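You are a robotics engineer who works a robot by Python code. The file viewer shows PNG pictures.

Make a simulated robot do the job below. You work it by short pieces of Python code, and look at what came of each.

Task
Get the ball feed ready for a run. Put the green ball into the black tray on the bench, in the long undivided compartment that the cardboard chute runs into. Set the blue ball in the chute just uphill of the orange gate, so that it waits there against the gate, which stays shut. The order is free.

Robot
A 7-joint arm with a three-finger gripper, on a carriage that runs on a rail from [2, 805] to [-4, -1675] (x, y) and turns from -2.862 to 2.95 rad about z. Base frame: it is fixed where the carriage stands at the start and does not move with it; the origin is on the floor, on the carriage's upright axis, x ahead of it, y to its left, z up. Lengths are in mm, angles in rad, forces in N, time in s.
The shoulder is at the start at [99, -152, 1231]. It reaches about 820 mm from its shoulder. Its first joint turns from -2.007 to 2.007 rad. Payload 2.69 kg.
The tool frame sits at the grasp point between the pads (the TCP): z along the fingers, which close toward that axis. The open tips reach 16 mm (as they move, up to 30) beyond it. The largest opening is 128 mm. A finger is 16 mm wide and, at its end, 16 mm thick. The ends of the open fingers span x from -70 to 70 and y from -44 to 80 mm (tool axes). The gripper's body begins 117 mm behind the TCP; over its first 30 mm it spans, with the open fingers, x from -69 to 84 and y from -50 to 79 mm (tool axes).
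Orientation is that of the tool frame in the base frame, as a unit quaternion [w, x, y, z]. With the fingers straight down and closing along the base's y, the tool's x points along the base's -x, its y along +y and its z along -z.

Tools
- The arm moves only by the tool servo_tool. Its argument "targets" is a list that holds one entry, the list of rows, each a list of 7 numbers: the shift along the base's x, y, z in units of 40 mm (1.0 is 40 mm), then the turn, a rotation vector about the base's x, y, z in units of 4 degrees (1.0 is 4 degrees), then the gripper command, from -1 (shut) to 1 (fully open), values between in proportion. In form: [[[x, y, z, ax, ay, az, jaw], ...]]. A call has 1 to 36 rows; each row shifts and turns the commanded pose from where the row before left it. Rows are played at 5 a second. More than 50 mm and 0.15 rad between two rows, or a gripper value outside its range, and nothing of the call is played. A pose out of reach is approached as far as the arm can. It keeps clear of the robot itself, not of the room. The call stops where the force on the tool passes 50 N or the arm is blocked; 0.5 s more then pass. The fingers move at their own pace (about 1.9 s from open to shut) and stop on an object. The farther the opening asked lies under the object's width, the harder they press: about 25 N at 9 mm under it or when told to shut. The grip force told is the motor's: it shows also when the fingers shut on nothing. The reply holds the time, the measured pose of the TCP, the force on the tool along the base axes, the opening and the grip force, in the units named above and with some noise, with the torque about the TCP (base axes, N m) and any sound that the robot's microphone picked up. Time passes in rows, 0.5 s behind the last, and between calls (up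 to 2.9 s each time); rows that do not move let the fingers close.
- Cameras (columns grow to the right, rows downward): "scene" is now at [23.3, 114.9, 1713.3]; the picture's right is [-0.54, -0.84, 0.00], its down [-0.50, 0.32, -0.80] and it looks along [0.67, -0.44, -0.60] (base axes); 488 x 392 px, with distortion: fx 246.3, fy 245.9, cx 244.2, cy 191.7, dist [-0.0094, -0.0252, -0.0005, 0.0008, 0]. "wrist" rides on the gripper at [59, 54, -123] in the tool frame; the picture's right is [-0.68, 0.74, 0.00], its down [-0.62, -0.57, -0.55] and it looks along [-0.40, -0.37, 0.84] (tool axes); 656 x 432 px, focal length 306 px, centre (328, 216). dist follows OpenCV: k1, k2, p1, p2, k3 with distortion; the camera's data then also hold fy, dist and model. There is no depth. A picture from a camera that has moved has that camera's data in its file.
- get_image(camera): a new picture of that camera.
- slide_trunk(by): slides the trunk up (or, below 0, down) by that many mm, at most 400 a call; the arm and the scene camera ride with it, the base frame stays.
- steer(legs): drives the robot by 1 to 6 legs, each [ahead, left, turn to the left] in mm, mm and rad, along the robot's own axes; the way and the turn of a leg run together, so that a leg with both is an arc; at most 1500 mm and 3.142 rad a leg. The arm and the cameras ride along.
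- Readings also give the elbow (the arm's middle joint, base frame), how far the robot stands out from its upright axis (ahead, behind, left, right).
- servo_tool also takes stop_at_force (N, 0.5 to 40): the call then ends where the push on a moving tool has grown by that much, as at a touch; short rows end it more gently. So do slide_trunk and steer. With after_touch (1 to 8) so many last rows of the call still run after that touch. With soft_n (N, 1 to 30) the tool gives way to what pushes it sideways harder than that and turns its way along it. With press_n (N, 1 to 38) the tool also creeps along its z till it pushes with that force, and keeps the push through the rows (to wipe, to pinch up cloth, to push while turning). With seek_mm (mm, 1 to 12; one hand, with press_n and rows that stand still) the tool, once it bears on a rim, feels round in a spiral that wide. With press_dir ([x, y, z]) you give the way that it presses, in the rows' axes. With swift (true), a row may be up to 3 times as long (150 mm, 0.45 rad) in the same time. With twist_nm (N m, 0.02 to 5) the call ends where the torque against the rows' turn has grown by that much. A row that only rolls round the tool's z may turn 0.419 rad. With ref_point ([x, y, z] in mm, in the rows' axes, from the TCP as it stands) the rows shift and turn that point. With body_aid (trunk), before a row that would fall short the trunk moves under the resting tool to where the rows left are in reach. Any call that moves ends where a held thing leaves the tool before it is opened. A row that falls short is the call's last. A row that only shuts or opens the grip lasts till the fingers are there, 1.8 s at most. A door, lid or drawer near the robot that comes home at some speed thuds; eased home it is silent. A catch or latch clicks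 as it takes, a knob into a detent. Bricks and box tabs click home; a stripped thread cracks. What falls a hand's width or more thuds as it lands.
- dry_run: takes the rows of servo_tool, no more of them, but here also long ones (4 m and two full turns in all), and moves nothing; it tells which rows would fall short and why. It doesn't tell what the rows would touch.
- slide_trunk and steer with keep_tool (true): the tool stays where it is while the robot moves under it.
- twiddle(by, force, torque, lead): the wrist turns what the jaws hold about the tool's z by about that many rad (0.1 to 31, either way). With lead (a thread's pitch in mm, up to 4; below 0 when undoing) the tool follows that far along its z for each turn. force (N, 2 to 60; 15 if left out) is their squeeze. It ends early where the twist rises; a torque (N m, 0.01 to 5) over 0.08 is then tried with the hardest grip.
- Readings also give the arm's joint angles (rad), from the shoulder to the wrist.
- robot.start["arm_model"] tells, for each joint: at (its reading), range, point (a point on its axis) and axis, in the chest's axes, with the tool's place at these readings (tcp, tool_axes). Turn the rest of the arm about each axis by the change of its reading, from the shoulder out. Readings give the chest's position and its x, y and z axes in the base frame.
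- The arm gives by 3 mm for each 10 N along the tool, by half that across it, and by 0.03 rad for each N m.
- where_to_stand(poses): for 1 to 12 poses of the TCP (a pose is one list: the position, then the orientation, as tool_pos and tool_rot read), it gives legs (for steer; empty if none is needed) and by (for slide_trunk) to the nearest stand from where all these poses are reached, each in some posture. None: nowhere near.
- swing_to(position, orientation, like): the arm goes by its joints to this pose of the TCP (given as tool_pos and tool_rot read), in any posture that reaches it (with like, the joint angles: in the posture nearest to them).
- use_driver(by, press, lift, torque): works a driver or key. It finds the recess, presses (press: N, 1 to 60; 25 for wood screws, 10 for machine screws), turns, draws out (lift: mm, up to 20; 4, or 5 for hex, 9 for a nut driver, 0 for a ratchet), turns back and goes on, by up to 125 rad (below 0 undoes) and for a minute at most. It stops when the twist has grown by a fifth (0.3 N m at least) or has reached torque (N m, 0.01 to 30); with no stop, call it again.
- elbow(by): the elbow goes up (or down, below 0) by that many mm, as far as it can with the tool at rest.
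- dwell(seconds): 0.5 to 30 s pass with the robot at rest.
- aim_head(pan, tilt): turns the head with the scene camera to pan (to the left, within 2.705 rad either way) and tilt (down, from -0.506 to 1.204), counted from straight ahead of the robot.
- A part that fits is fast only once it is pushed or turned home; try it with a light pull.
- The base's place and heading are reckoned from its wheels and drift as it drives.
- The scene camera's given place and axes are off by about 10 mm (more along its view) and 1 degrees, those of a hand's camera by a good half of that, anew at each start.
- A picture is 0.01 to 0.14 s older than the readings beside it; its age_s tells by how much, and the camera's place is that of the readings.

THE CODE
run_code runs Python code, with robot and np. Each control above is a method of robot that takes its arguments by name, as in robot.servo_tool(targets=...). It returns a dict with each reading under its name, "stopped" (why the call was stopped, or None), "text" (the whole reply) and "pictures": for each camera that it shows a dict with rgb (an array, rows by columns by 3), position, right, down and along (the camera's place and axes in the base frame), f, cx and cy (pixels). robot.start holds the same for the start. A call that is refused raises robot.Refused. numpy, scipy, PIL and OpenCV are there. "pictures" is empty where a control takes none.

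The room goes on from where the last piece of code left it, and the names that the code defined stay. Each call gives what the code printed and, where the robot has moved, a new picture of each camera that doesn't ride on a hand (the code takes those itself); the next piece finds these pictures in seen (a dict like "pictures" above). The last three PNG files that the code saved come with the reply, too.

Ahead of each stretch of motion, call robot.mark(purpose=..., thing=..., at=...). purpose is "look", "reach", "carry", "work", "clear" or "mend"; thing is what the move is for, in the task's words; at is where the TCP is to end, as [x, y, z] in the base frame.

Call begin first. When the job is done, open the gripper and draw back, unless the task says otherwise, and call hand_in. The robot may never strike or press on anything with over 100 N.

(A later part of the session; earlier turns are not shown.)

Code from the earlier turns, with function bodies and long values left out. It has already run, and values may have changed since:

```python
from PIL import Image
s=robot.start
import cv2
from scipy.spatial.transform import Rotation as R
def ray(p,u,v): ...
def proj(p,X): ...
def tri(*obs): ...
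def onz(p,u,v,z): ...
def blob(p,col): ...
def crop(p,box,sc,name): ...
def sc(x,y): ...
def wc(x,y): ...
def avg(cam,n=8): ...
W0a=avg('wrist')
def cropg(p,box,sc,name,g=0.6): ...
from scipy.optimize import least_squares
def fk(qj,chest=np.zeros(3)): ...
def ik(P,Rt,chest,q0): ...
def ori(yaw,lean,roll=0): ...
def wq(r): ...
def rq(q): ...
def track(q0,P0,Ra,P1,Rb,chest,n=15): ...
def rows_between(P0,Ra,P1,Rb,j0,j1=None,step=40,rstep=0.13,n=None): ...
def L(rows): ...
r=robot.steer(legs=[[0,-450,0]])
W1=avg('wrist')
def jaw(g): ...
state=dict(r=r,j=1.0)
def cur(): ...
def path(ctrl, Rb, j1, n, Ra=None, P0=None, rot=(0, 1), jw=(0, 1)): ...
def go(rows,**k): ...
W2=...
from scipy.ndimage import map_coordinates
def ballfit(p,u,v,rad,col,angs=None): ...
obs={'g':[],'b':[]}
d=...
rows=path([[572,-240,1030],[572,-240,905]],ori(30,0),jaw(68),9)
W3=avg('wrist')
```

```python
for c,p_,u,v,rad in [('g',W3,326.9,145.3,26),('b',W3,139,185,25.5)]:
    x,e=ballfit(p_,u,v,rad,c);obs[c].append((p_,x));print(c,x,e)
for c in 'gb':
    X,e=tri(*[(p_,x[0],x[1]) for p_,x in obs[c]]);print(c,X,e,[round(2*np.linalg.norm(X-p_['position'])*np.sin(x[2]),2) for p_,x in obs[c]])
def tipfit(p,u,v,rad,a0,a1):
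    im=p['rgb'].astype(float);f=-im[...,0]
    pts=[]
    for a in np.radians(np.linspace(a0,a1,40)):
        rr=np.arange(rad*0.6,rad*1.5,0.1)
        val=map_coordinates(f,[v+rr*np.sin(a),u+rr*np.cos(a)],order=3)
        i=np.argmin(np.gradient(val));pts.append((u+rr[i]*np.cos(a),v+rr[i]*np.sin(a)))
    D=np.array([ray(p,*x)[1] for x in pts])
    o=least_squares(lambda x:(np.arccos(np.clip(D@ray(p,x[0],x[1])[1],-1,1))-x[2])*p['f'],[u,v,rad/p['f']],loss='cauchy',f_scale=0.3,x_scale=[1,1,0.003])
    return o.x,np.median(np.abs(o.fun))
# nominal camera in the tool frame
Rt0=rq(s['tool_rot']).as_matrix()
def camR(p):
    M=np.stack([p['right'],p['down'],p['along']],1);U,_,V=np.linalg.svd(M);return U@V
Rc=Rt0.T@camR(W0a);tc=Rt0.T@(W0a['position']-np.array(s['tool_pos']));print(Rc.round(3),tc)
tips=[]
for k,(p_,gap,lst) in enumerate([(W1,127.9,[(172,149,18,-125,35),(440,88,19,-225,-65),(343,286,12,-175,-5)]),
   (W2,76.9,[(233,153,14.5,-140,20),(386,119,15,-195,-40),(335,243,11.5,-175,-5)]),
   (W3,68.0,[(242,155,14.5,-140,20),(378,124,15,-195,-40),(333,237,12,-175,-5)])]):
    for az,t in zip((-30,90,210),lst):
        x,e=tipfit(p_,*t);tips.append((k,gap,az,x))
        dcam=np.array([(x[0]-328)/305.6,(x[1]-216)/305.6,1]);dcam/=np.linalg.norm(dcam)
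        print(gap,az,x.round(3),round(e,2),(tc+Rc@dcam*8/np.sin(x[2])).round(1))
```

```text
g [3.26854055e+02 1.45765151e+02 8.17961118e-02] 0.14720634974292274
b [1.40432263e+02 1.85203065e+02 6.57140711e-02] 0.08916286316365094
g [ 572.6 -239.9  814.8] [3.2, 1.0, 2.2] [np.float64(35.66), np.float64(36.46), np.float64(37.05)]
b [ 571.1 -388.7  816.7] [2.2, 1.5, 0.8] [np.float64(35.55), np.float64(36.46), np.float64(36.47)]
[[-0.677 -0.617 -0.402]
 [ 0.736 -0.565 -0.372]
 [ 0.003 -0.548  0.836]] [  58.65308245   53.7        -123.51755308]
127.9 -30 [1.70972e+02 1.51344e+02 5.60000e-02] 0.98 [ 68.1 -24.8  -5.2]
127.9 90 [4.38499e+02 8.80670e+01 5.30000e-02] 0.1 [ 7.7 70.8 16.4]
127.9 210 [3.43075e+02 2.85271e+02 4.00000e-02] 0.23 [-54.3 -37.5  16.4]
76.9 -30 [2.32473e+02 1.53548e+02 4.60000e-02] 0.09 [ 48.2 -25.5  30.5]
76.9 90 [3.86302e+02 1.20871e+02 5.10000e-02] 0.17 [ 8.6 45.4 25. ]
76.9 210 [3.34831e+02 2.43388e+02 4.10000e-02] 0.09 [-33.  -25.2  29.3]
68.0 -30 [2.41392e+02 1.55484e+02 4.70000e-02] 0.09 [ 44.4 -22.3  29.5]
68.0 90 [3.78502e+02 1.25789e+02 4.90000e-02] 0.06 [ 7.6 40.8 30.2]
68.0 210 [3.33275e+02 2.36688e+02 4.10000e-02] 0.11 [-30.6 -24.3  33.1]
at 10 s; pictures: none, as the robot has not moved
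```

```python
def corr(p,cal):
    q_=dict(p);Rw=camR(p);Rtool=Rw@Rc.T
    q_['position']=np.array(p['position'])+Rtool@cal[:3]
    Rn=Rw@R.from_rotvec(cal[3:6]).as_matrix()
    q_['right'],q_['down'],q_['along']=Rn.T
    if len(cal)>6:q_['f']=p['f']*(1+cal[6])
    return q_
Tcam=dict(position=tc,right=Rc[:,0],down=Rc[:,1],along=Rc[:,2],f=305.6,cx=328.,cy=216.)
def res(x):
    cal=x[:7];X={'g':x[7:10],'b':x[10:13]};D=x[13];tz=x[14:17];dr=x[17]
    out=[cal[:3]/5,cal[3:6]/0.01,[cal[6]/0.005],[dr/1.0]]
    for c in 'gb':
        for p_,o in obs[c]:
            q_=corr(p_,cal);dist=np.linalg.norm(X[c]-q_['position'])
            sg=(3.0 if p_ is W0a else 0.5)/dist*305+0.3
            out.append((proj(q_,X[c])[0]-o[:2])/sg)
            out.append([(np.arcsin(D/2/dist)*(1+cal[6])-o[2])*305/0.25])
    q_=corr(Tcam,cal)
    for k,gap,az,o in tips[1:]:
        rr=gap/2+8+dr;T=np.array([rr*np.cos(np.radians(az)),rr*np.sin(np.radians(az)),tz[k]])
        out.append((proj(q_,T)[0]-o[:2])/0.8)
    out.append([(tz[0]-8)/1.5]);out.append([(x[9]-x[12])/0.7])
    return np.concatenate(out)
o=least_squares(res,np.r_[np.zeros(7),572,-240,815,571,-389,816,36.5,8,20,20,0],x_scale='jac')
print(o.x.round(4),o.fun.round(1));print(np.sqrt(np.diag(np.linalg.inv(o.jac.T@o.jac))).round(3))
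CAL=o.x[:7]
```

```text
[-8.077900e+00  1.281100e+00 -6.919600e+00 -1.700000e-03 -5.000000e-04
 -3.400000e-03 -1.600000e-03  5.788815e+02 -2.368998e+02  8.238719e+02
  5.786858e+02 -3.854960e+02  8.237847e+02  3.662420e+01  8.631500e+00
  2.035030e+01  2.155350e+01 -7.690000e-02] [-1.6  0.3 -1.4 -0.2 -0.  -0.3 -0.3 -0.1 -0.1  0.4  0.7 -0.3 -0.2  0.4
  0.4  0.  -0.5  0.2  0.1  0.7  0.1 -0.4  0.1 -0.1  0.3 -0.2  0.2 -0.
  0.1  0.1 -0.1  0.3 -0.2 -0.3 -0.1 -0.1  0.1 -0.1  0.   0.3  0.  -0.
  0.4  0.1]
[7.130e-01 8.540e-01 2.010e+00 3.000e-03 4.000e-03 3.000e-03 4.000e-03
 1.325e+00 8.450e-01 3.028e+00 1.447e+00 2.006e+00 2.966e+00 4.250e-01
 1.442e+00 1.710e+00 1.727e+00 5.600e-01]
at 10 s; pictures: none, as the robot has not moved
```

```python
rows=path([[578.5,-237,880],[578.5,-237,842]],ori(30,0),jaw(60),5)
rows+=[[0,0,0,0,0,0,jaw(31)],[0,0,0,0,0,0,jaw(31)]]
r=go(rows)
W4=avg('wrist');crop(W4,(0,0,656,432),2,'w.png');print(blob(W4,'g'))
```

```text
{'stopped': None, 'clock': 12.1, 'tool_pos': [576.4, -238.1, 840.4], 'tool_rot': [0.003, -0.258, 0.966, 0.0], 'force': [0.1, -0.2, -0.4], 'torque': [0.0, 0.03, 0.01], 'finger_gap': 37.3, 'finger_force': 13.8, 'joint angles': [-0.44, 0.07, 1.197, 1.559, -0.112, 0.438, -0.264], 'elbow': [463.0, -281.5, 1321.0], 'chest position': [-0.9, -449.6, 1251.9]}
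[(array([315.3 , 180.22]), array([ 284,  146,   62,   70, 3494], dtype=int32))]
at 12 s; pictures: scene, w.png
```

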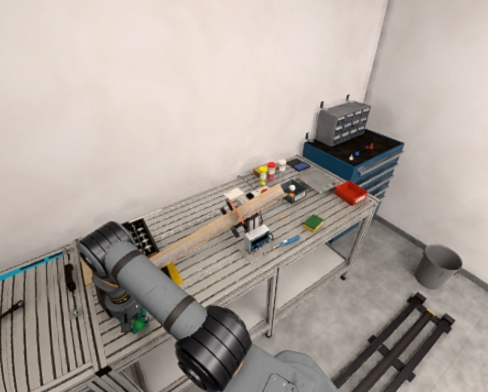

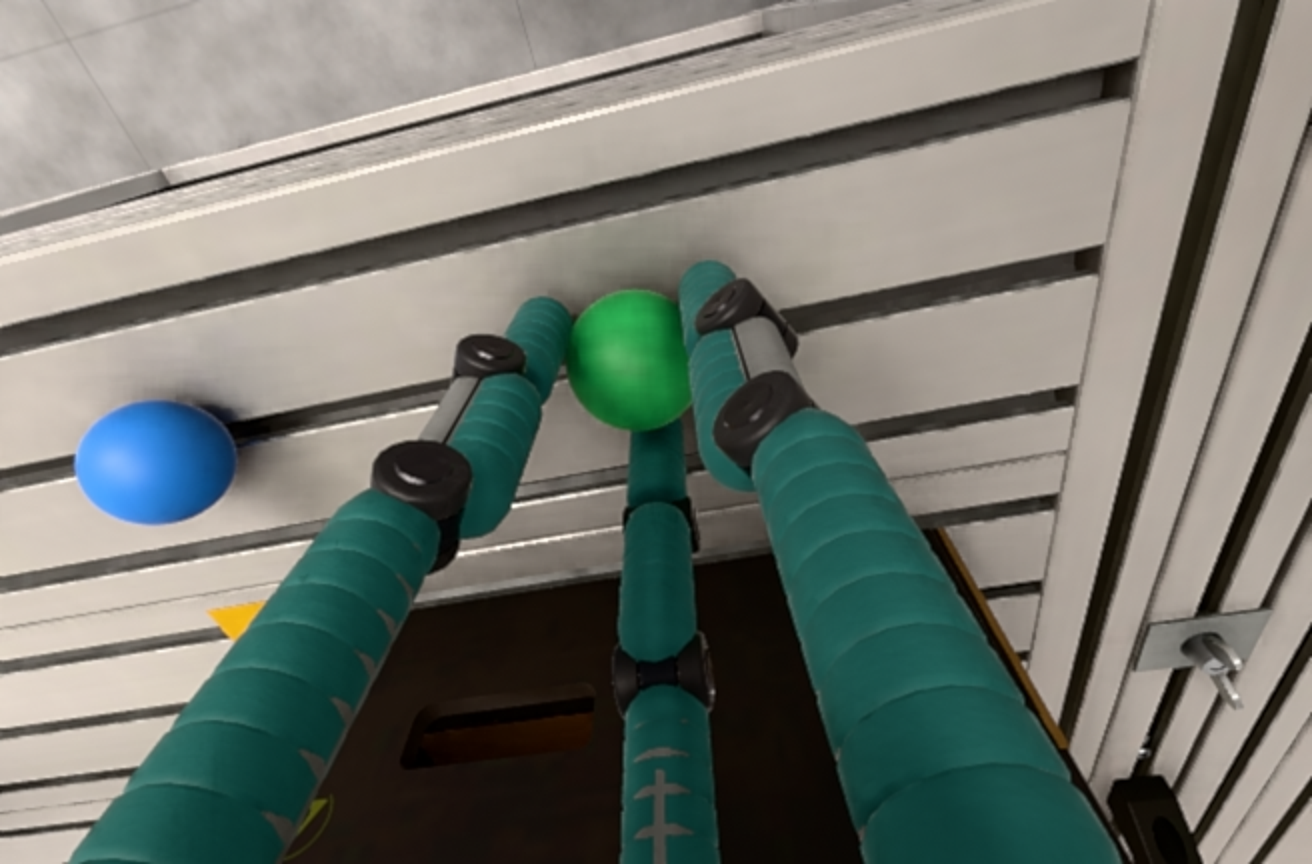

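```python
x,e=ballfit(W4,318,180,35,'g2',angs=np.arange(50,300,4));print(x,e)
o_,d_=ray(corr(Tcam,CAL),x[0],x[1]);print('in hand',o_+d_*18.9/np.sin(x[2]),o_+d_*(-(o_[:2]@d_[:2])/(d_[:2]@d_[:2])))
GH=x
print(blob(W4,'b'))
x,e=ballfit(W4,78,231,35,'b');print(x,e);obs['b'].append((W4,x))
X,e=tri(*[(corr(p_,CAL),x[0],x[1]) for p_,x in obs['b'][1:]]);print(X,e,[round(2*np.linalg.norm(X-corr(p_,CAL)['position'])*np.sin(x[2]),2) for p_,x in obs['b']])
cropg(W2,(240,140,460,290),6,'a.png',0.7)
cropg(W3,(110,290,460,432),4,'b.png',0.7)
```

```text
[3.17699417e+02 1.80095134e+02 1.13147632e-01] 0.196364712435423
in hand [-0.47902876 -0.26335524 19.10453564] [-0.12709928  0.11745884 18.0737067 ]
[(array([ 73.74, 231.75]), array([  37,  201,   72,   61, 3377], dtype=int32))]
[7.95720917e+01 2.30653924e+02 7.80590966e-02] 0.08980159120538236
[ 579.1 -386.5  821.5] [0.4, 0.5, 0.6] [np.float64(35.61), np.float64(36.7), np.float64(36.97), np.float64(37.35)]
at 12 s; pictures: a.png, b.png
```

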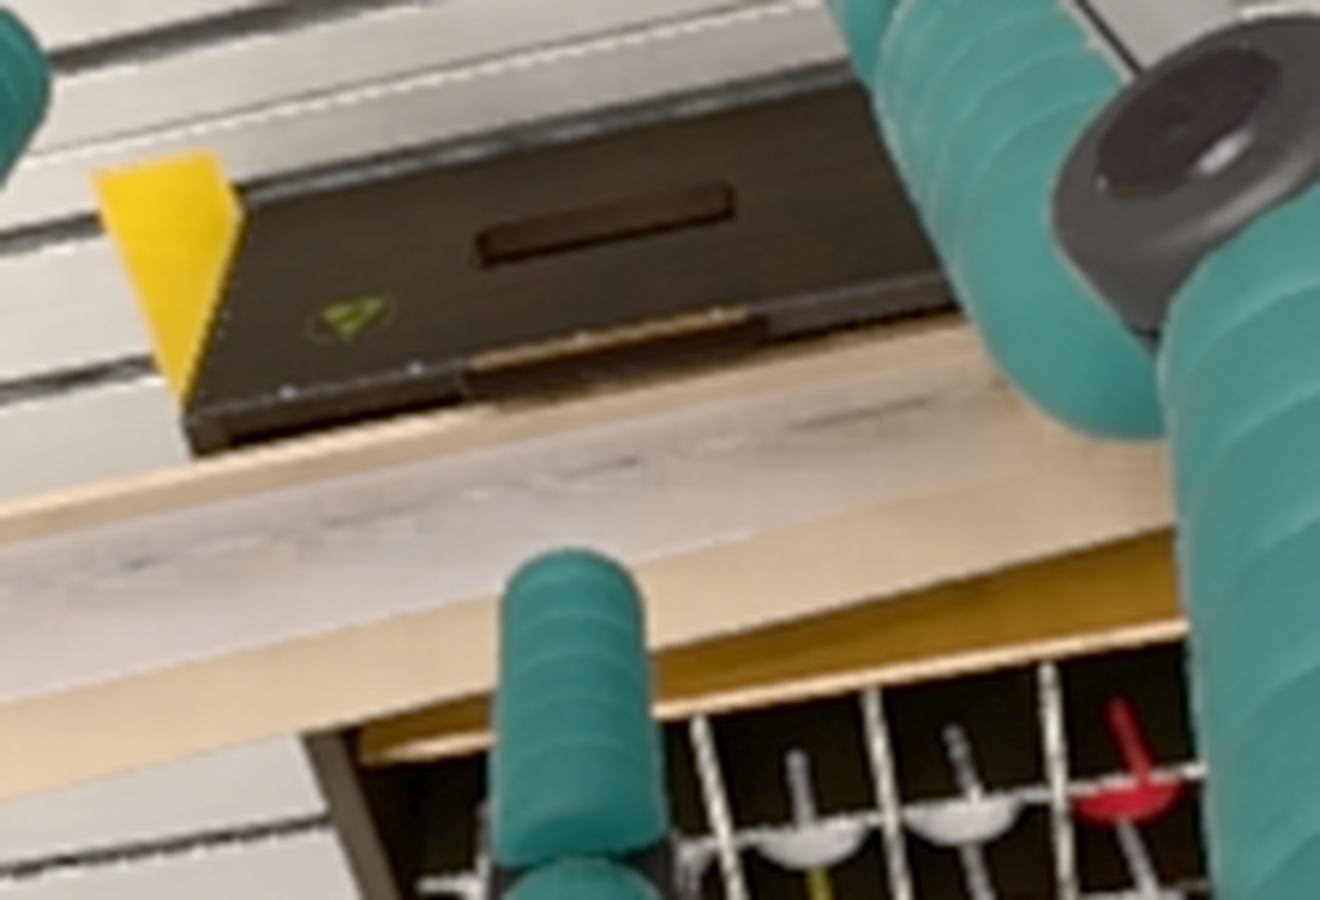

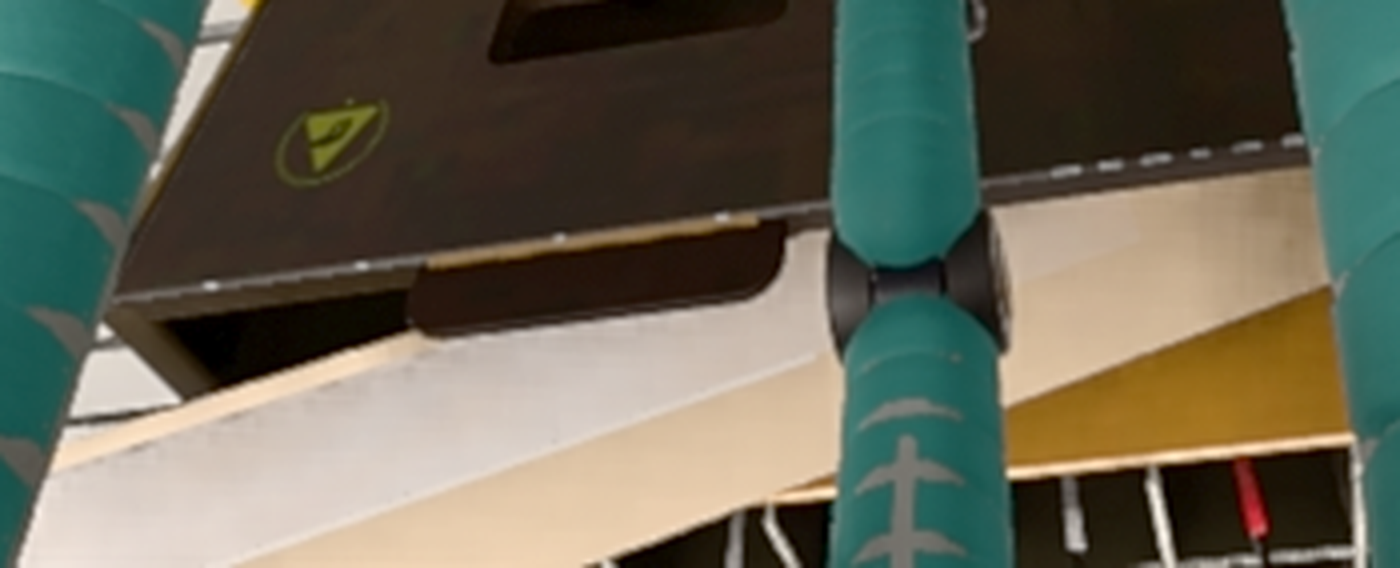

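```python
C0,C1,C2,C3,C4=[corr(x,CAL) for x in (W0a,W1,W2,W3,W4)]
def mk(p,x0,y0,s_): return lambda x,y:(p,x0+(x+.5)/s_-.5,y0+(y+.5)/s_-.5)
a2=mk(C2,240,140,6);a3=mk(C3,110,290,4);f2=mk(C2,0,0,2);f3=mk(C3,0,0,2);f4=mk(C4,0,0,2);a0=mk(C0,260,160,4);a1=mk(C1,370,170,5)
print('top right near corner',tri(a2(183,418),a3(107,303)))
print('yellow',tri(a2(92,174),f4(207,609)))
print('bolt plate',tri(f2(1062,339),f3(1168,513),f4(1272,608)))
def plane(o1,o2):
    o,d1=ray(*o1);_,d2=ray(*o2);n=np.cross(d1,d2);n/=np.linalg.norm(n);return n,n@o
def line_at(pls,y):
    A=np.array([[n[0],n[2]] for n,c in pls]);b=np.array([c-n[1]*y for n,c in pls]);x=np.linalg.lstsq(A,b,rcond=None)[0]
    return np.array([x[0],y,x[1]]).round(1)
ed=dict(far=[plane(a2(0,803),a2(1170,524)),plane(a3(610,562),a3(1325,286))],
 near=[plane(a2(0,505),a2(960,313)),plane(a3(66,440),a3(395,333))],
 div=[plane(a2(370,757),a2(1180,628)),plane(a3(780,497),a3(1345,440))],
 rim=[plane(a2(200,413),a2(935,270)),plane(a3(210,287),a3(1295,141))])
for k,v in ed.items(): print(k,[line_at(v,y) for y in(-420,-300,-180)])
print('tray left bottom',onz(*f4(930,530),804))
print('chute top end',tri(a0(138,922),a1(398,718)),tri(a0(193,987),a1(480,822)),tri(a0(160,921),a1(410,741)))
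```

```text
top right near corner (array([ 678.1, -400.2,  909.9]), [0.5, 0.5])
yellow (array([ 659.5, -439. ,  801.9]), [0.8, 0.8])
bolt plate (array([754.2, -12. , 801.7]), [0.2, 1.4, 1.5])
far [array([ 727. , -420. ,  965.8]), array([ 751. , -300. ,  922.6]), array([ 775. , -180. ,  879.4])]
near [array([ 668.3, -420. ,  947.7]), array([ 692. , -300. ,  904.1]), array([ 715.8, -180. ,  860.4])]
div [array([ 786.6, -420. ,  904. ]), array([ 786.5, -300. ,  904.8]), array([ 786.3, -180. ,  905.5])]
rim [array([ 677.1, -420. ,  910.5]), array([ 675.7, -300. ,  911.7]), array([ 674.3, -180. ,  913. ])]
tray left bottom [ 676.1 -150.3  804. ]
chute top end (array([ 574.7, -900.5, 1119.8]), [0.4, 0.4]) (array([ 626.7, -900.7, 1140.6]), [0.1, 0.1]) (array([ 601.6, -907.8, 1108.9]), [2.6, 2.6])
at 12 s; pictures: none, as the robot has not moved
```

```python
state['P']=np.array([577.6,-236.4,841.3]);state['R']=ori(30,0)
def cur(): return state['P'].copy(),state['R']
_go=go
def go(rows,**k):
    r=_go(rows,**k)
    if r['stopped'] is None:
        for x in rows:
            state['P']=state['P']+40*np.array(x[:3]);state['R']=R.from_rotvec(np.radians(4*np.array(x[3:6])))*state['R']
    else:
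        state['P']=np.array(r['tool_pos'],float);state['R']=rq(r['tool_rot']);print(r['text'])
    print('cmd',state['P'].round(1))
    return r
rows=path([[577,-236,985],[600,-228,1020],[712,-208,1005]],ori(30,16),state['j'],12,rot=(0.3,1))
d=robot.dry_run(targets=L(rows))['text'];print(d,max(np.linalg.norm(x[:3])*40 for x in rows))
print((state['P']+40*np.cumsum(np.array(rows)[:,:3],0)).round())
if 'every row' in d:
    robot.mark(purpose='carry',thing='green ball',at=[735,-200,895])
    go(rows)
    W5=avg('wrist');crop(W5,(0,0,656,432),2,'w.png');cropg(W5,(230,0,450,170),6,'a.png',0.7)
```

```text
every row is in reach 26.50025382912908
[[ 578. -236.  850.]
 [ 578. -236.  868.]
 [ 579. -236.  894.]
 [ 581. -235.  921.]
 [ 586. -234.  947.]
 [ 595. -231.  971.]
 [ 611. -228.  992.]
 [ 634. -223. 1004.]
 [ 660. -218. 1008.]
 [ 686. -213. 1008.]
 [ 703. -210. 1006.]
 [ 712. -208. 1005.]]
{'stopped': None, 'clock': 14.9, 'tool_pos': [712.1, -209.0, 1003.3], 'tool_rot': [0.135, -0.255, 0.957, -0.036], 'force': [-0.7, 0.0, -0.1], 'torque': [0.01, 0.03, -0.02], 'finger_gap': 37.3, 'finger_force': 14.4, 'joint angles': [-0.476, 0.11, 0.983, 1.22, -0.363, 0.796, -0.253], 'elbow': [441.4, -283.5, 1381.2], 'chest position': [-1.0, -448.8, 1252.3]}
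cmd [ 712. -208. 1005.]
at 15 s; pictures: scene, w.png, a.png
```

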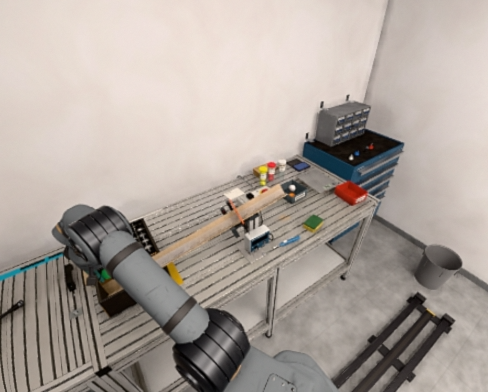

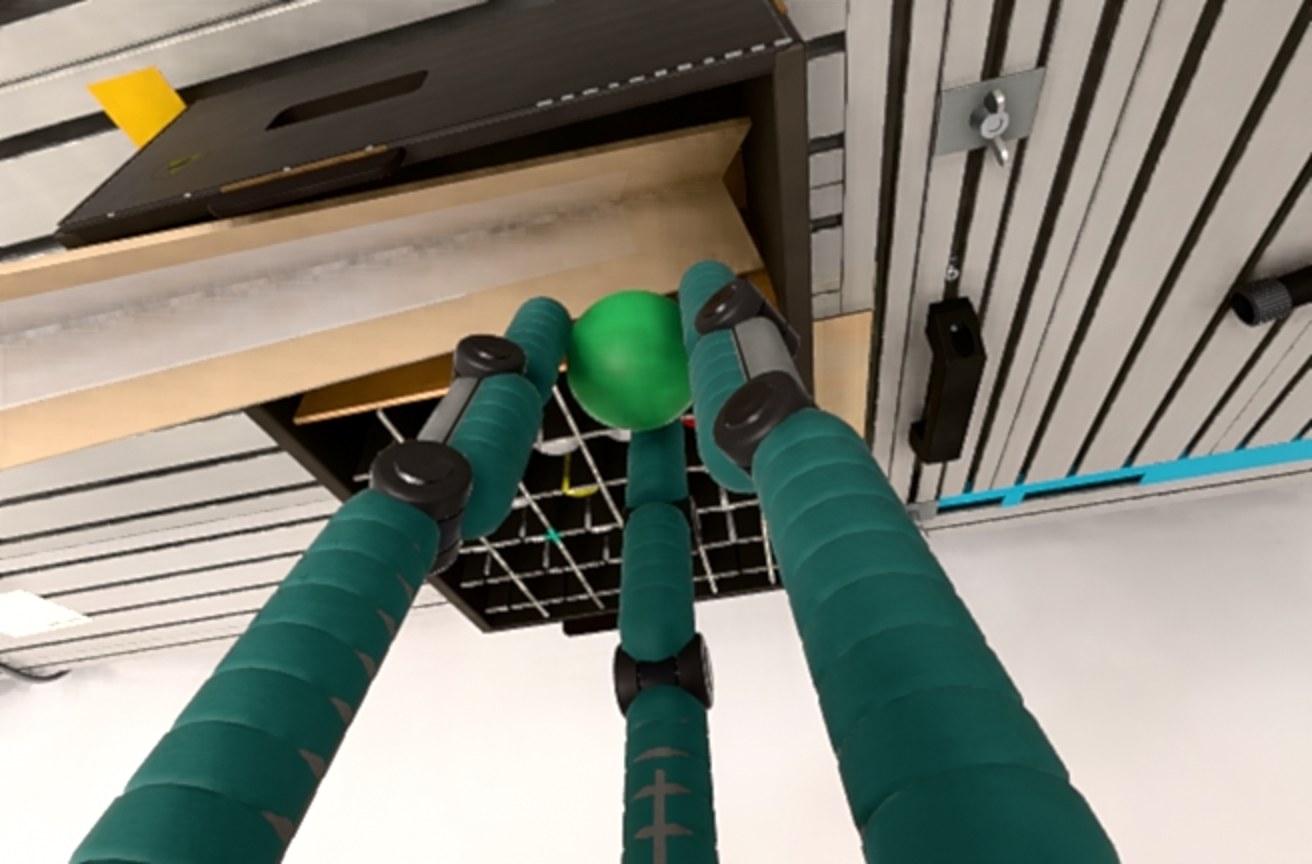

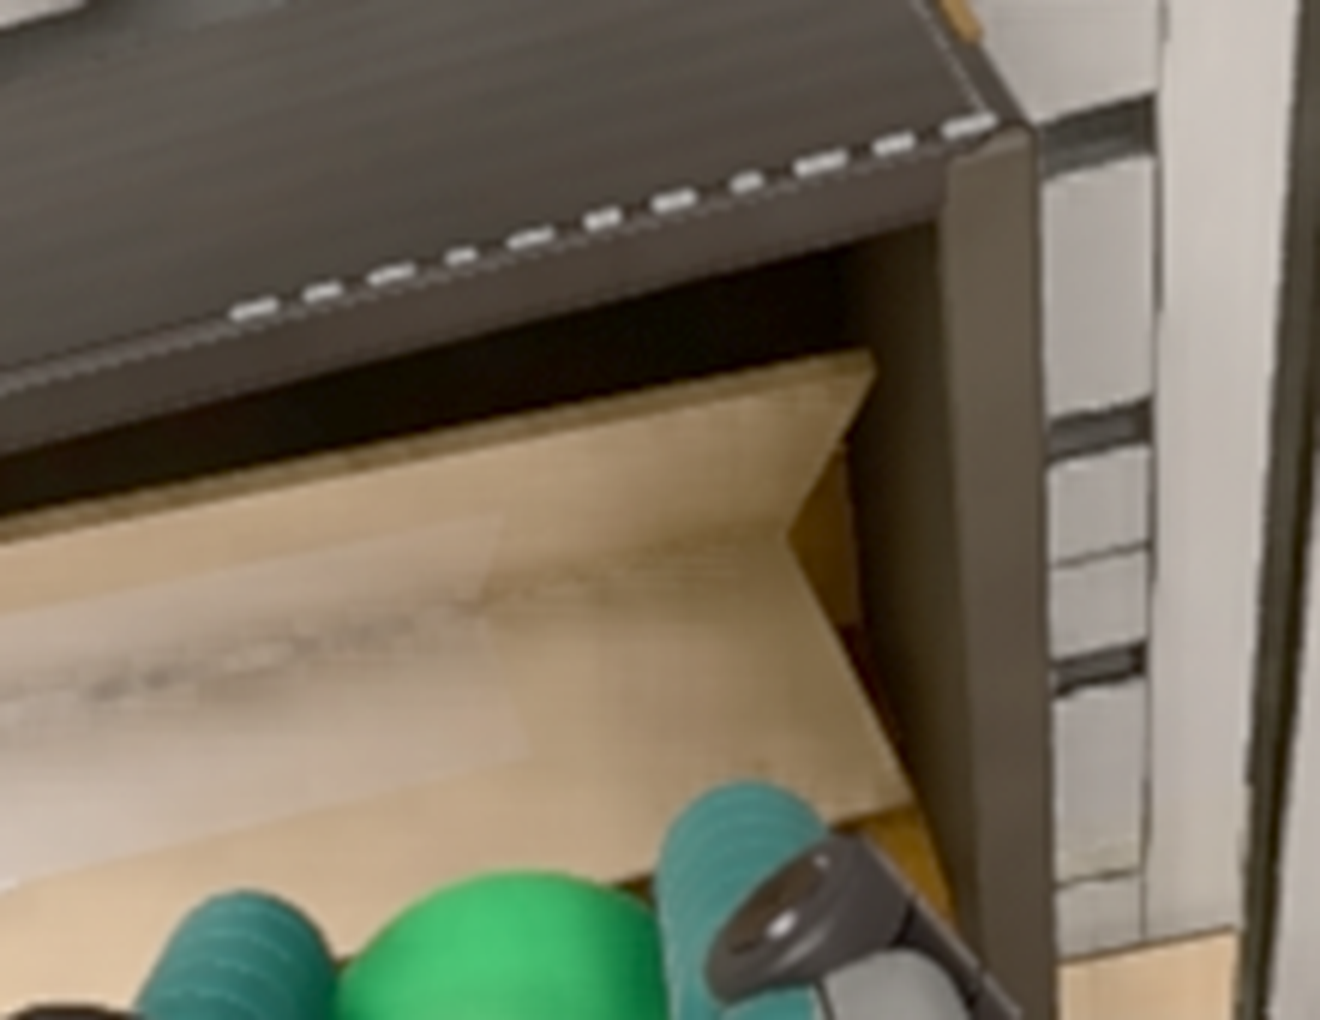

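```python
C5=corr(W5,CAL);f5=mk(C5,0,0,2);a5=mk(C5,230,0,6)
print('checks',tri(a2(92,174),f4(207,609),f5(87,85)),tri(f2(1062,339),f3(1168,513),f4(1272,608),f5(1045,68)),tri(a2(183,418),a3(107,303),f5(54,230)))
ed['far'].append(plane(f5(0,470),a5(915,805)))
ed['near'].append(plane(f5(0,264),a5(868,349)))
ed['rim'].append(plane(f5(110,215),a5(970,124)))
for k,v in ed.items(): print(k,[line_at(v,y) for y in(-420,-300,-180)],[round(n@line_at(v,-300)-c,1) for n,c in v])
def online(o_,pls):
    A=line_at(pls,-500);B=line_at(pls,-100);o,d=ray(*o_);t=np.linalg.lstsq(np.stack([B-A,-d],1),o-A,rcond=None)[0];return (A+t[0]*(B-A)).round(1)
Fe=online(a5(915,805),ed['far']);Ne=online(a5(868,349),ed['near']);print('ends',Fe,Ne)
ax=line_at(ed['far'],-100)-line_at(ed['far'],-500)+line_at(ed['near'],-100)-line_at(ed['near'],-500);ax/=np.linalg.norm(ax);print(ax,(Fe-Ne)@ax)
def onplane(o_,P,n): o,d=ray(*o_);return (o+d*((P-o)@n)/(d@n)).round(1)
M=(Fe+Ne)/2
Ap=onplane(a5(786,538),M,ax);Ni=onplane(a5(877,372),M,ax);print('apex',Ap,'near inner',Ni,np.linalg.norm(Ni-Ap),np.linalg.norm(Fe-Ap),np.degrees(np.arccos((Ni-Ap)@(Fe-Ap)/np.linalg.norm(Ni-Ap)/np.linalg.norm(Fe-Ap))))
print('inner rim corner',onz(*a5(940,220),912),onz(*a5(975,880),912),onz(*a5(1035,130),912))
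print('divider right end',tri(a2(362,765),f5(294,422)))
cropg(W5,(0,80,260,260),5,'a.png',0.55)
```

```text
checks (array([ 659.3, -438.5,  801.7]), [0.9, 0.9, 0.9]) (array([752.6, -12.9, 802.9]), [0.9, 1.7, 1.2, 1.1]) (array([ 676.6, -399.1,  910.7]), [1.1, 0.8, 1.3])
far [array([ 725.6, -420. ,  966.6]), array([ 750.3, -300. ,  923.1]), array([ 774.9, -180. ,  879.5])] [np.float64(-0.3), np.float64(0.1), np.float64(0.3)]
near [array([ 665.8, -420. ,  950. ]), array([ 690.1, -300. ,  905.8]), array([ 714.5, -180. ,  861.7])] [np.float64(-0.8), np.float64(0.2), np.float64(0.5)]
div [array([ 786.6, -420. ,  904. ]), array([ 786.5, -300. ,  904.8]), array([ 786.3, -180. ,  905.5])] [np.float64(0.0), np.float64(0.0)]
rim [array([ 675.3, -420. ,  912.1]), array([ 674.9, -300. ,  912.5]), array([ 674.4, -180. ,  912.8])] [np.float64(-0.3), np.float64(0.2), np.float64(0.3)]
ends [ 779.2 -158.8  871.8] [ 719.1 -157.2  853.2]
[ 0.18818717  0.92248611 -0.33705336] 3.564878382270443
apex [ 753.5 -170.1  831.8] near inner [ 722.3 -156.2  852.5] 39.93920379777249 48.86900858417329 84.61325688101924
inner rim corner [ 682.5 -155.9  912. ] [ 763.8 -156.7  912. ] [ 676.7 -146.3  912. ]
divider right end (array([ 786.4, -390.4,  905. ]), [1.2, 1.2])
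at 15 s; pictures: a.png
```

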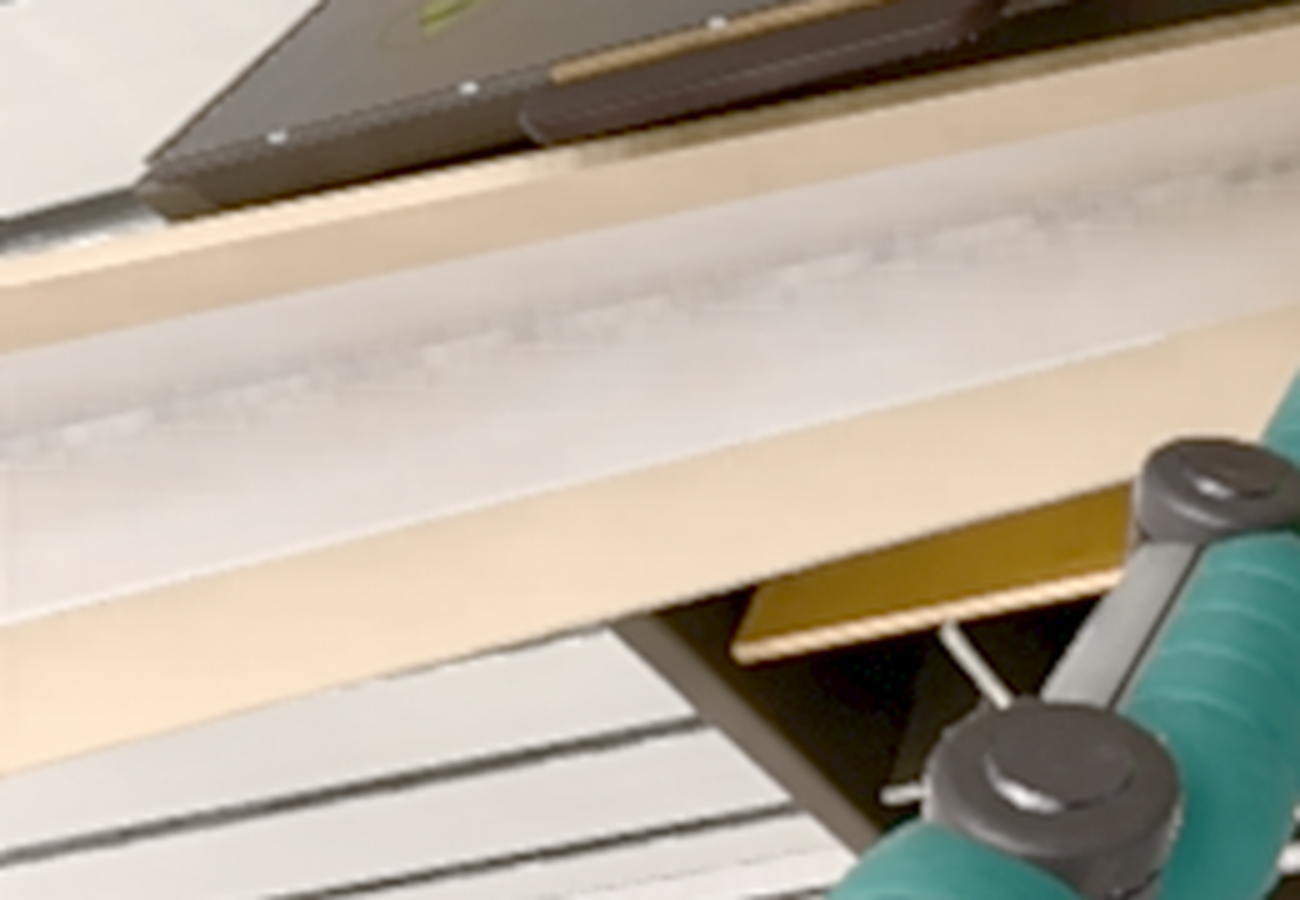

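```python
b5=mk(C5,0,80,5)
ed['tapefar']=[plane(a2(0,701),a2(1020,470)),plane(a3(240,563),a3(815,356)),plane(b5(0,625),a5(525,755))]
ed['tapenear']=[plane(a2(0,546),a2(900,362)),plane(b5(0,356),a5(505,513))]
ed['apex']=[plane(a2(0,590),a2(920,402)),plane(b5(0,450),a5(786,538))]
for k in('tapefar','tapenear','apex'): print(k,[line_at(ed[k],y) for y in(-420,-300,-180)])
e1=np.cross(ax,[0,0,1]);e1/=np.linalg.norm(e1);e2=np.cross(e1,ax);print(e1,e2)
O=Ap+ax*(-300-Ap[1])/ax[1]
for k in('near','tapenear','apex','tapefar','far'):
    X=line_at(ed[k],-300)-O;print(k,round(X@e1,1),round(X@e2,1))
# finger joints in the tool frame
Tc=corr(Tcam,CAL);ft=mk(Tc,0,0,2)
for az,pts in((-30,[(490,351,11),(422,468,12)]),(90,[(725,303,11),(752,410,12)])):
    n=np.array([-np.sin(np.radians(az)),np.cos(np.radians(az)),0]);n*=np.sign(n@Tc['position']);rad=np.array([np.cos(np.radians(az)),np.sin(np.radians(az)),0])
    for u,v,w_ in pts:
        X=onplane(ft(u,v),n*w_,n);print(az,round(X@rad,1),X[2])
```

```text
tapefar [array([ 713.5, -420. ,  949.3]), array([ 737.3, -300. ,  905.9]), array([ 761.2, -180. ,  862.4])]
tapenear [array([ 676.6, -420. ,  949.4]), array([ 702.9, -300. ,  901.9]), array([ 729.2, -180. ,  854.5])]
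apex [array([ 695.9, -420. ,  935.5]), array([ 718.1, -300. ,  896.2]), array([ 740.2, -180. ,  857. ])]
[ 0.97981973 -0.19988322  0.        ] [0.06737131 0.33025153 0.94148554]
near -36.2 22.5
tapenear -23.6 19.7
apex -8.7 15.3
tapefar 10.1 25.8
far 22.8 42.8
-30 32.7 -18.3
-30 33.2 -59.4
90 35.4 -21.9
90 36.1 -62.4
at 15 s; pictures: none, as the robot has not moved
```

```python
A2=np.array([-2.,4.]);N2=np.array([-34.5,23.5]);F2=np.array([22.,43.])
def segd(P,a,b):
    t=np.clip(((P-a)@(b-a))/((b-a)@(b-a)),0,1);return np.linalg.norm(P-(a+t[:,None]*(b-a)),axis=1)
un=(N2-A2)/np.linalg.norm(N2-A2);uf=(F2-A2)/np.linalg.norm(F2-A2);bis=(un+uf)/np.linalg.norm(un+uf);half=np.arccos(un@uf)/2
seat2=A2+bis*19/np.sin(half);NV=bis[0]*e1+bis[1]*e2;print(np.degrees(half)*2,seat2,NV)
def seat(y):
    X=O+seat2[0]*e1+seat2[1]*e2;return X+ax*(y-X[1])/ax[1]
def fingers(gap):
    out=[]
    for az in(-30,90,210):
        u=np.array([np.cos(np.radians(az)),np.sin(np.radians(az)),0]);r0=gap/2+8
        for z in np.linspace(22,-10,9): out.append([*(u*r0+[0,0,z]),8])
        for z in np.linspace(-20,-110,10): out.append([*(u*(r0+7)+[0,0,z]),14])
    return np.array(out)
def chute_ori(t):
    t=np.radians(t);z=-NV*np.cos(t)+ax*np.sin(t);up=-(ax-(ax@z)*z);up/=np.linalg.norm(up)
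    u=np.array([np.cos(np.radians(-30)),np.sin(np.radians(-30)),0])
    return R.align_vectors([z,up],[[0,0,1],u])[0]
for t in(25,30,35,40):
    Rp=chute_ori(t)
    for h in(4,6,8):
        B=seat(-195)+NV*h;P=B-Rp.apply([0,0,18.5]);out=[]
        for gap in(37.5,44):
            F=fingers(gap);X=P+Rp.apply(F[:,:3]);X2=np.stack([(X-O)@e1,(X-O)@e2],1)
            dd=np.minimum(segd(X2,A2,N2),segd(X2,A2,F2))-F[:,3]
            out.append(dd.reshape(3,-1).min(1).round(1))
        wall=(np.hypot(X[:,1]+156.5,np.maximum(X[:,2]-913,0))-F[:,3]).min();dv=(np.hypot(X[:,0]-784,np.maximum(X[:,2]-906,0))-F[:,3]).min();nw=(np.hypot(X[:,0]-683,np.maximum(X[:,2]-930,0))-F[:,3]).min()
        print(t,h,P.round(1),out,round(wall,1),round(dv,1),round(nw,1))
    print(Rp.apply([0,0,1]).round(2),np.degrees((Rp*state['R'].inv()).magnitude()))
```

```text
90.64374571417538 [-8.33491434 29.95856581] [-0.16684691  0.36822464  0.9146435 ]
25 4 [ 735.  -194.6  895. ] [array([ 3.6, -0.4, -0.7]), array([ 2.6, -0.7, -2.2])] 3.1 9.3 -0.4
25 6 [ 734.6 -193.8  896.8] [array([5. , 1.4, 0.7]), array([ 4. ,  1.3, -0.7])] 2.4 9.6 -0.7
25 8 [ 734.3 -193.1  898.6] [array([6.4, 3.2, 2.2]), array([5.4, 3.3, 0.7])] 1.7 10.0 -1.0
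[ 0.23  0.06 -0.97] 23.624507689045437
30 4 [ 734.8 -196.2  894.8] [array([2.2, 0.6, 0.2]), array([ 1. ,  0.6, -1.2])] 6.6 9.6 -1.3
30 6 [ 734.5 -195.4  896.6] [array([3.6, 2.4, 1.6]), array([2.4, 2.6, 0.2])] 5.9 9.9 -1.6
30 8 [ 734.2 -194.7  898.4] [array([5. , 4.3, 3. ]), array([3.9, 4.6, 1.6])] 5.1 10.2 -1.6
[ 0.24  0.14 -0.96] 24.600120593310425
35 4 [ 734.7 -197.7  894.4] [array([0.9, 1.6, 1. ]), array([-0.4,  1.9, -0.3])] 10.2 9.9 -2.0
35 6 [ 734.4 -197.   896.3] [array([2.3, 3.5, 2.4]), array([1. , 3.8, 1.1])] 9.4 10.2 -2.2
35 8 [ 734.1 -196.3  898.1] [array([3.7, 5.4, 3.8]), array([2.4, 5.8, 2.6])] 8.8 10.5 -2.2
[ 0.24  0.23 -0.94] 26.48602250327736
40 4 [ 734.6 -199.3  894. ] [array([-0.3,  2.7,  1.8]), array([-1.8,  3.1,  0.5])] 10.8 10.2 -2.6
40 6 [ 734.3 -198.5  895.8] [array([1.1, 4.6, 3.2]), array([-0.4,  5.1,  2. ])] 10.0 10.5 -2.9
40 8 [ 734.  -197.8  897.6] [array([2.6, 6.5, 4.6]), array([1.1, 7.1, 3.5])] 9.3 10.9 -2.8
[ 0.25  0.31 -0.92] 29.10576656068689
at 15 s; pictures: none, as the robot has not moved
```

```python
RP=chute_ori(33);zP=RP.apply([0,0,1])
PG=seat(-195)+NV*6-zP*18.5
print('tab',tri(a3(415,335),f5(212,216)),tri(a3(785,225),f5(404,150)))
def tray_clear(P,Rp,gap):
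    F=np.r_[fingers(gap),[[0,0,18.5,19]]];X=P+Rp.apply(F[:,:3])
    def box(lo,hi): return round((np.linalg.norm(np.maximum(np.maximum(np.array(lo)-X,X-np.array(hi)),0),axis=1)-F[:,3]).min(),1)
    return [box([674,-157,800],[1000,-146,913]),box([674,-400,800],[684,-146,913]),box([674,-325,800],[686,-235,932]),box([783,-400,800],[790,-146,906])]
def check(rows,fn,gap):
    P,Rr=cur()
    for x in rows:
        P=P+40*np.array(x[:3]);Rr=R.from_rotvec(np.radians(4*np.array(x[3:6])))*Rr;print(P.round(),[float(v) for v in fn(P,Rr,gap)])
rows=path([PG+[-6,-5,60],PG+[-2,-1,16]],RP,state['j'],7,rot=(0,0.85))
check(rows,tray_clear,38);print(tray_clear(PG,RP,44))
d=robot.dry_run(targets=L(rows+[[2/40,1/40,-16/40,0,0,0,state['j']]]))['text'];print(d)
if 'every row' in d:
    go(rows);W6=avg('wrist');C6=corr(W6,CAL)
    def overlay(C,name,ys,extra=[]):
        im=cv2.resize((255*(C['rgb']/255.)**0.8).astype(np.uint8),None,fx=2,fy=2,interpolation=cv2.INTER_CUBIC)
        for q2 in(N2,A2,F2):
            X=O+q2[0]*e1+q2[1]*e2
            for y in ys:
                u,v=proj(C,X+ax*(y-X[1])/ax[1])[0];cv2.circle(im,(int(2*u+1),int(2*v+1)),2,(255,0,0),-1)
        for X in extra:
            u,v=proj(C,X)[0];cv2.drawMarker(im,(int(2*u+1),int(2*v+1)),(255,0,255),cv2.MARKER_CROSS,12,1)
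        Image.fromarray(im).save(name)
    overlay(C6,'w.png',range(-400,-160,15),[seat(-195),Ap,Ne,Fe])
```

```text
tab (array([ 678.5, -335.2,  923.5]), [0.5, 0.5]) (array([ 677.6, -272.3,  912.9]), [1.0, 1.0])
[ 714. -207.  999.] [58.9, 57.2, 39.5, 79.5]
[ 718. -206.  987.] [47.7, 47.2, 32.7, 67.1]
[ 723. -203.  969.] [31.6, 33.6, 29.4, 49.0]
[ 727. -201.  950.] [18.3, 24.1, 28.2, 32.1]
[ 730. -199.  931.] [13.8, 20.1, 23.8, 18.7]
[ 732. -198.  919.] [12.8, 12.8, 23.1, 14.3]
[ 732. -197.  912.] [12.3, 8.4, 22.2, 13.7]
[np.float64(7.5), np.float64(1.8), np.float64(20.1), np.float64(9.1)]
every row is in reach
{'stopped': None, 'clock': 16.9, 'tool_pos': [733.3, -198.5, 912.0], 'tool_rot': [0.157, -0.453, 0.877, 0.032], 'force': [-0.5, -0.2, -0.2], 'torque': [0.01, -0.01, 0.01], 'finger_gap': 37.3, 'finger_force': 14.1, 'joint angles': [-0.272, -0.054, 1.251, 1.066, 0.063, 0.616, -0.96], 'elbow': [477.5, -319.4, 1312.9], 'chest position': [-1.3, -448.9, 1252.3]}
cmd [ 732.4 -197.4  912.4]
at 17 s; pictures: scene, w.png
```

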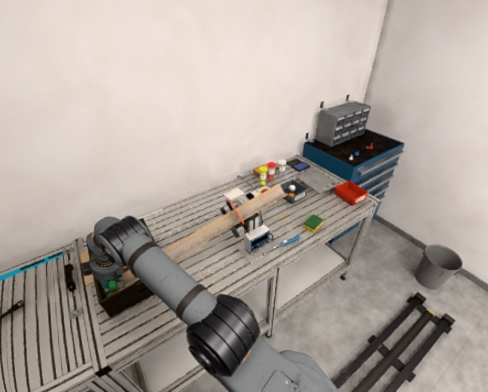

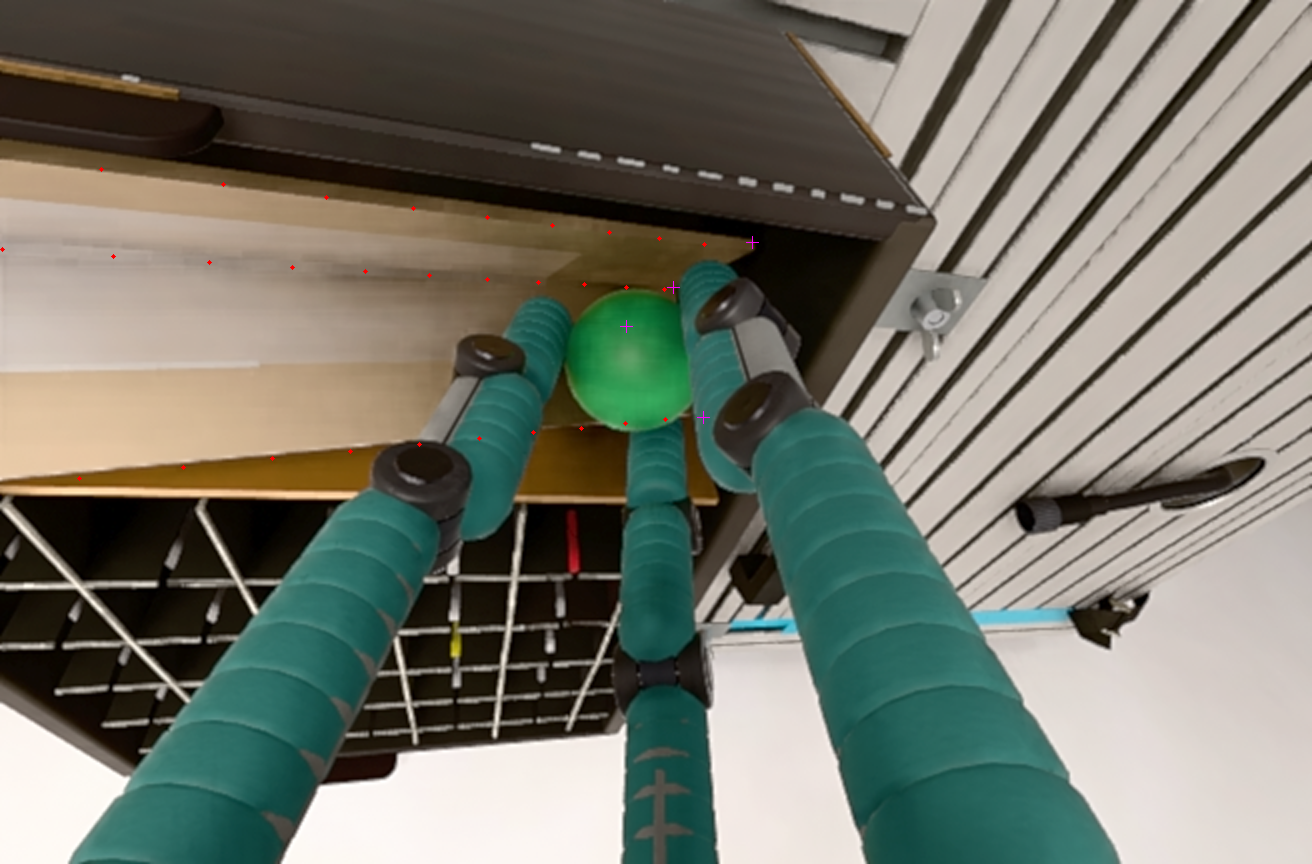

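```python
f6=mk(C6,0,0,2)
for o_ in [(a5(480,605),f6(544,277)),(a5(505,513),f6(582,252)),(a5(877,372),f6(754,247))]:
    X,e=tri(*o_);print(X,e,((X-O)@e1).round(1),((X-O)@e2).round(1))
rows=path([PG],RP,state['j'],5)
r=go(rows,stop_at_force=3)
W7=avg('wrist');C7=corr(W7,CAL);overlay(C7,'w.png',range(-400,-160,15),[seat(-195),Ap,Ne,Fe])
```

```text
[ 744.7 -217.8  847. ] [0.1, 0.1] 0.9 -2.0
[ 725.  -209.4  861.3] [0.1, 0.1] -20.1 12.9
[ 721.1 -156.1  853.7] [0.6, 0.6] -34.5 23.1
{'stopped': None, 'clock': 18.2, 'tool_pos': [733.0, -197.8, 895.5], 'tool_rot': [0.158, -0.452, 0.877, 0.033], 'force': [-0.2, 0.0, 1.1], 'torque': [-0.02, -0.03, 0.01], 'finger_gap': 37.3, 'finger_force': 13.9, 'joint angles': [-0.272, -0.054, 1.299, 1.026, 0.066, 0.609, -0.962], 'elbow': [481.7, -319.9, 1297.4], 'chest position': [-1.4, -448.9, 1252.3]}
cmd [ 734.4 -196.4  896.4]
at 18 s; pictures: scene, w.png
```

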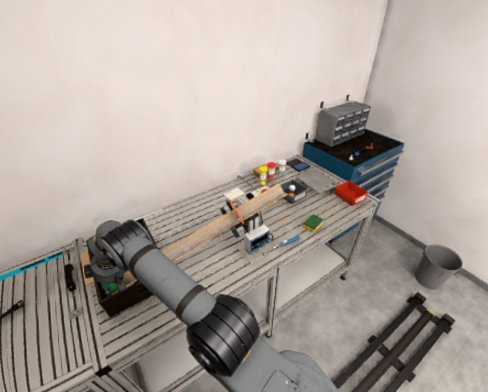

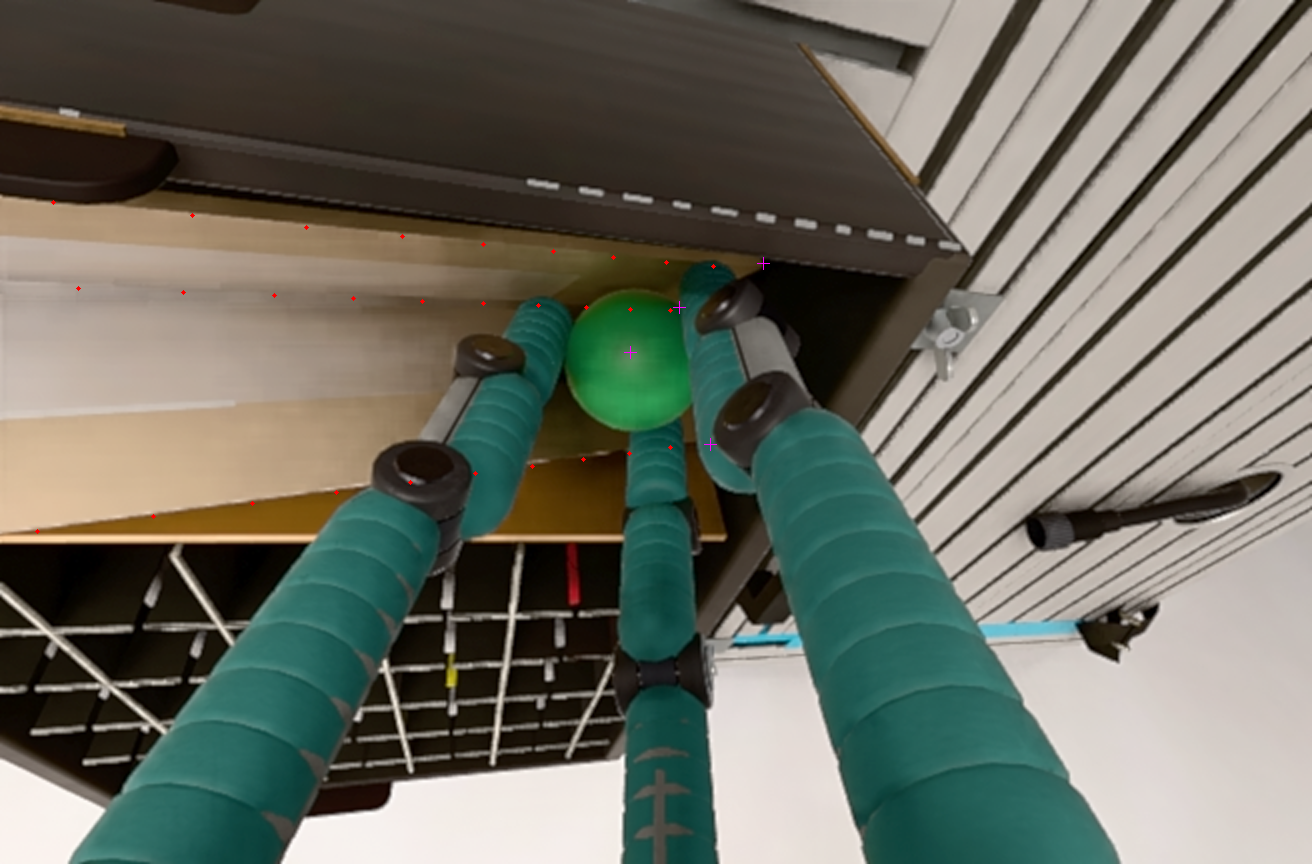

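```python
robot.mark(purpose='clear',thing='green ball',at=[720,-212,985])
rows=[[0,0,0,0,0,0,jaw(44)],[0,0,0,0,0,0,jaw(44)]]
state['j']=jaw(44)
rows+=[[*(NV*3/40),0,0,0,jaw(45)]]
state['j']=jaw(45)
rows+=path([PG+[-2,-3,45],[720,-212,985]],RP,jaw(56),6,P0=state['P']+NV*3,jw=(0.3,1))
check(rows,tray_clear,46)
r=go(rows);print(r['text'][-200:])
W8=avg('wrist');C8=corr(W8,CAL);overlay(C8,'w.png',range(-400,-160,15),[seat(-175)])
```

```text
[ 734. -196.  896.] [6.9, 1.0, 20.0, 8.2]
[ 734. -196.  896.] [6.9, 1.0, 20.0, 8.2]
[ 734. -195.  899.] [5.9, 0.6, 19.9, 8.7]
[ 734. -196.  907.] [8.6, 2.9, 21.6, 9.1]
[ 732. -198.  921.] [10.5, 13.2, 23.8, 10.6]
[ 730. -202.  943.] [15.1, 18.7, 28.1, 24.9]
[ 725. -206.  964.] [30.6, 27.1, 34.4, 45.0]
[ 722. -210.  978.] [43.6, 37.4, 35.3, 59.0]
[ 720. -212.  985.] [50.3, 43.1, 37.1, 65.8]
{'stopped': None, 'clock': 20.7, 'tool_pos': [719.5, -214.1, 983.6], 'tool_rot': [0.156, -0.453, 0.877, 0.03], 'force': [-0.3, -0.5, 0.4], 'torque': [-0.02, 0.01, 0.0], 'finger_gap': 54.9, 'finger_force': 0.2, 'joint angles': [-0.248, -0.068, 1.011, 1.269, 0.031, 0.661, -0.963], 'elbow': [461.1, -329.3, 1373.2], 'chest position': [-1.3, -448.9, 1252.3]}
cmd [ 720. -212.  985.]
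-449.1, -0.005]
stands out: [769.0, 219.0, 1464.0, 1436.0]
chest position: [-1.3, -448.9, 1252.3]
chest axes: [[1.0, -0.0015, 0.0], [0.0015, 1.0, 0.0], [0.0, 0.0, 1.0]]
head pan, tilt: [-0.574, 0.639]
at 21 s; pictures: scene, w.png
```

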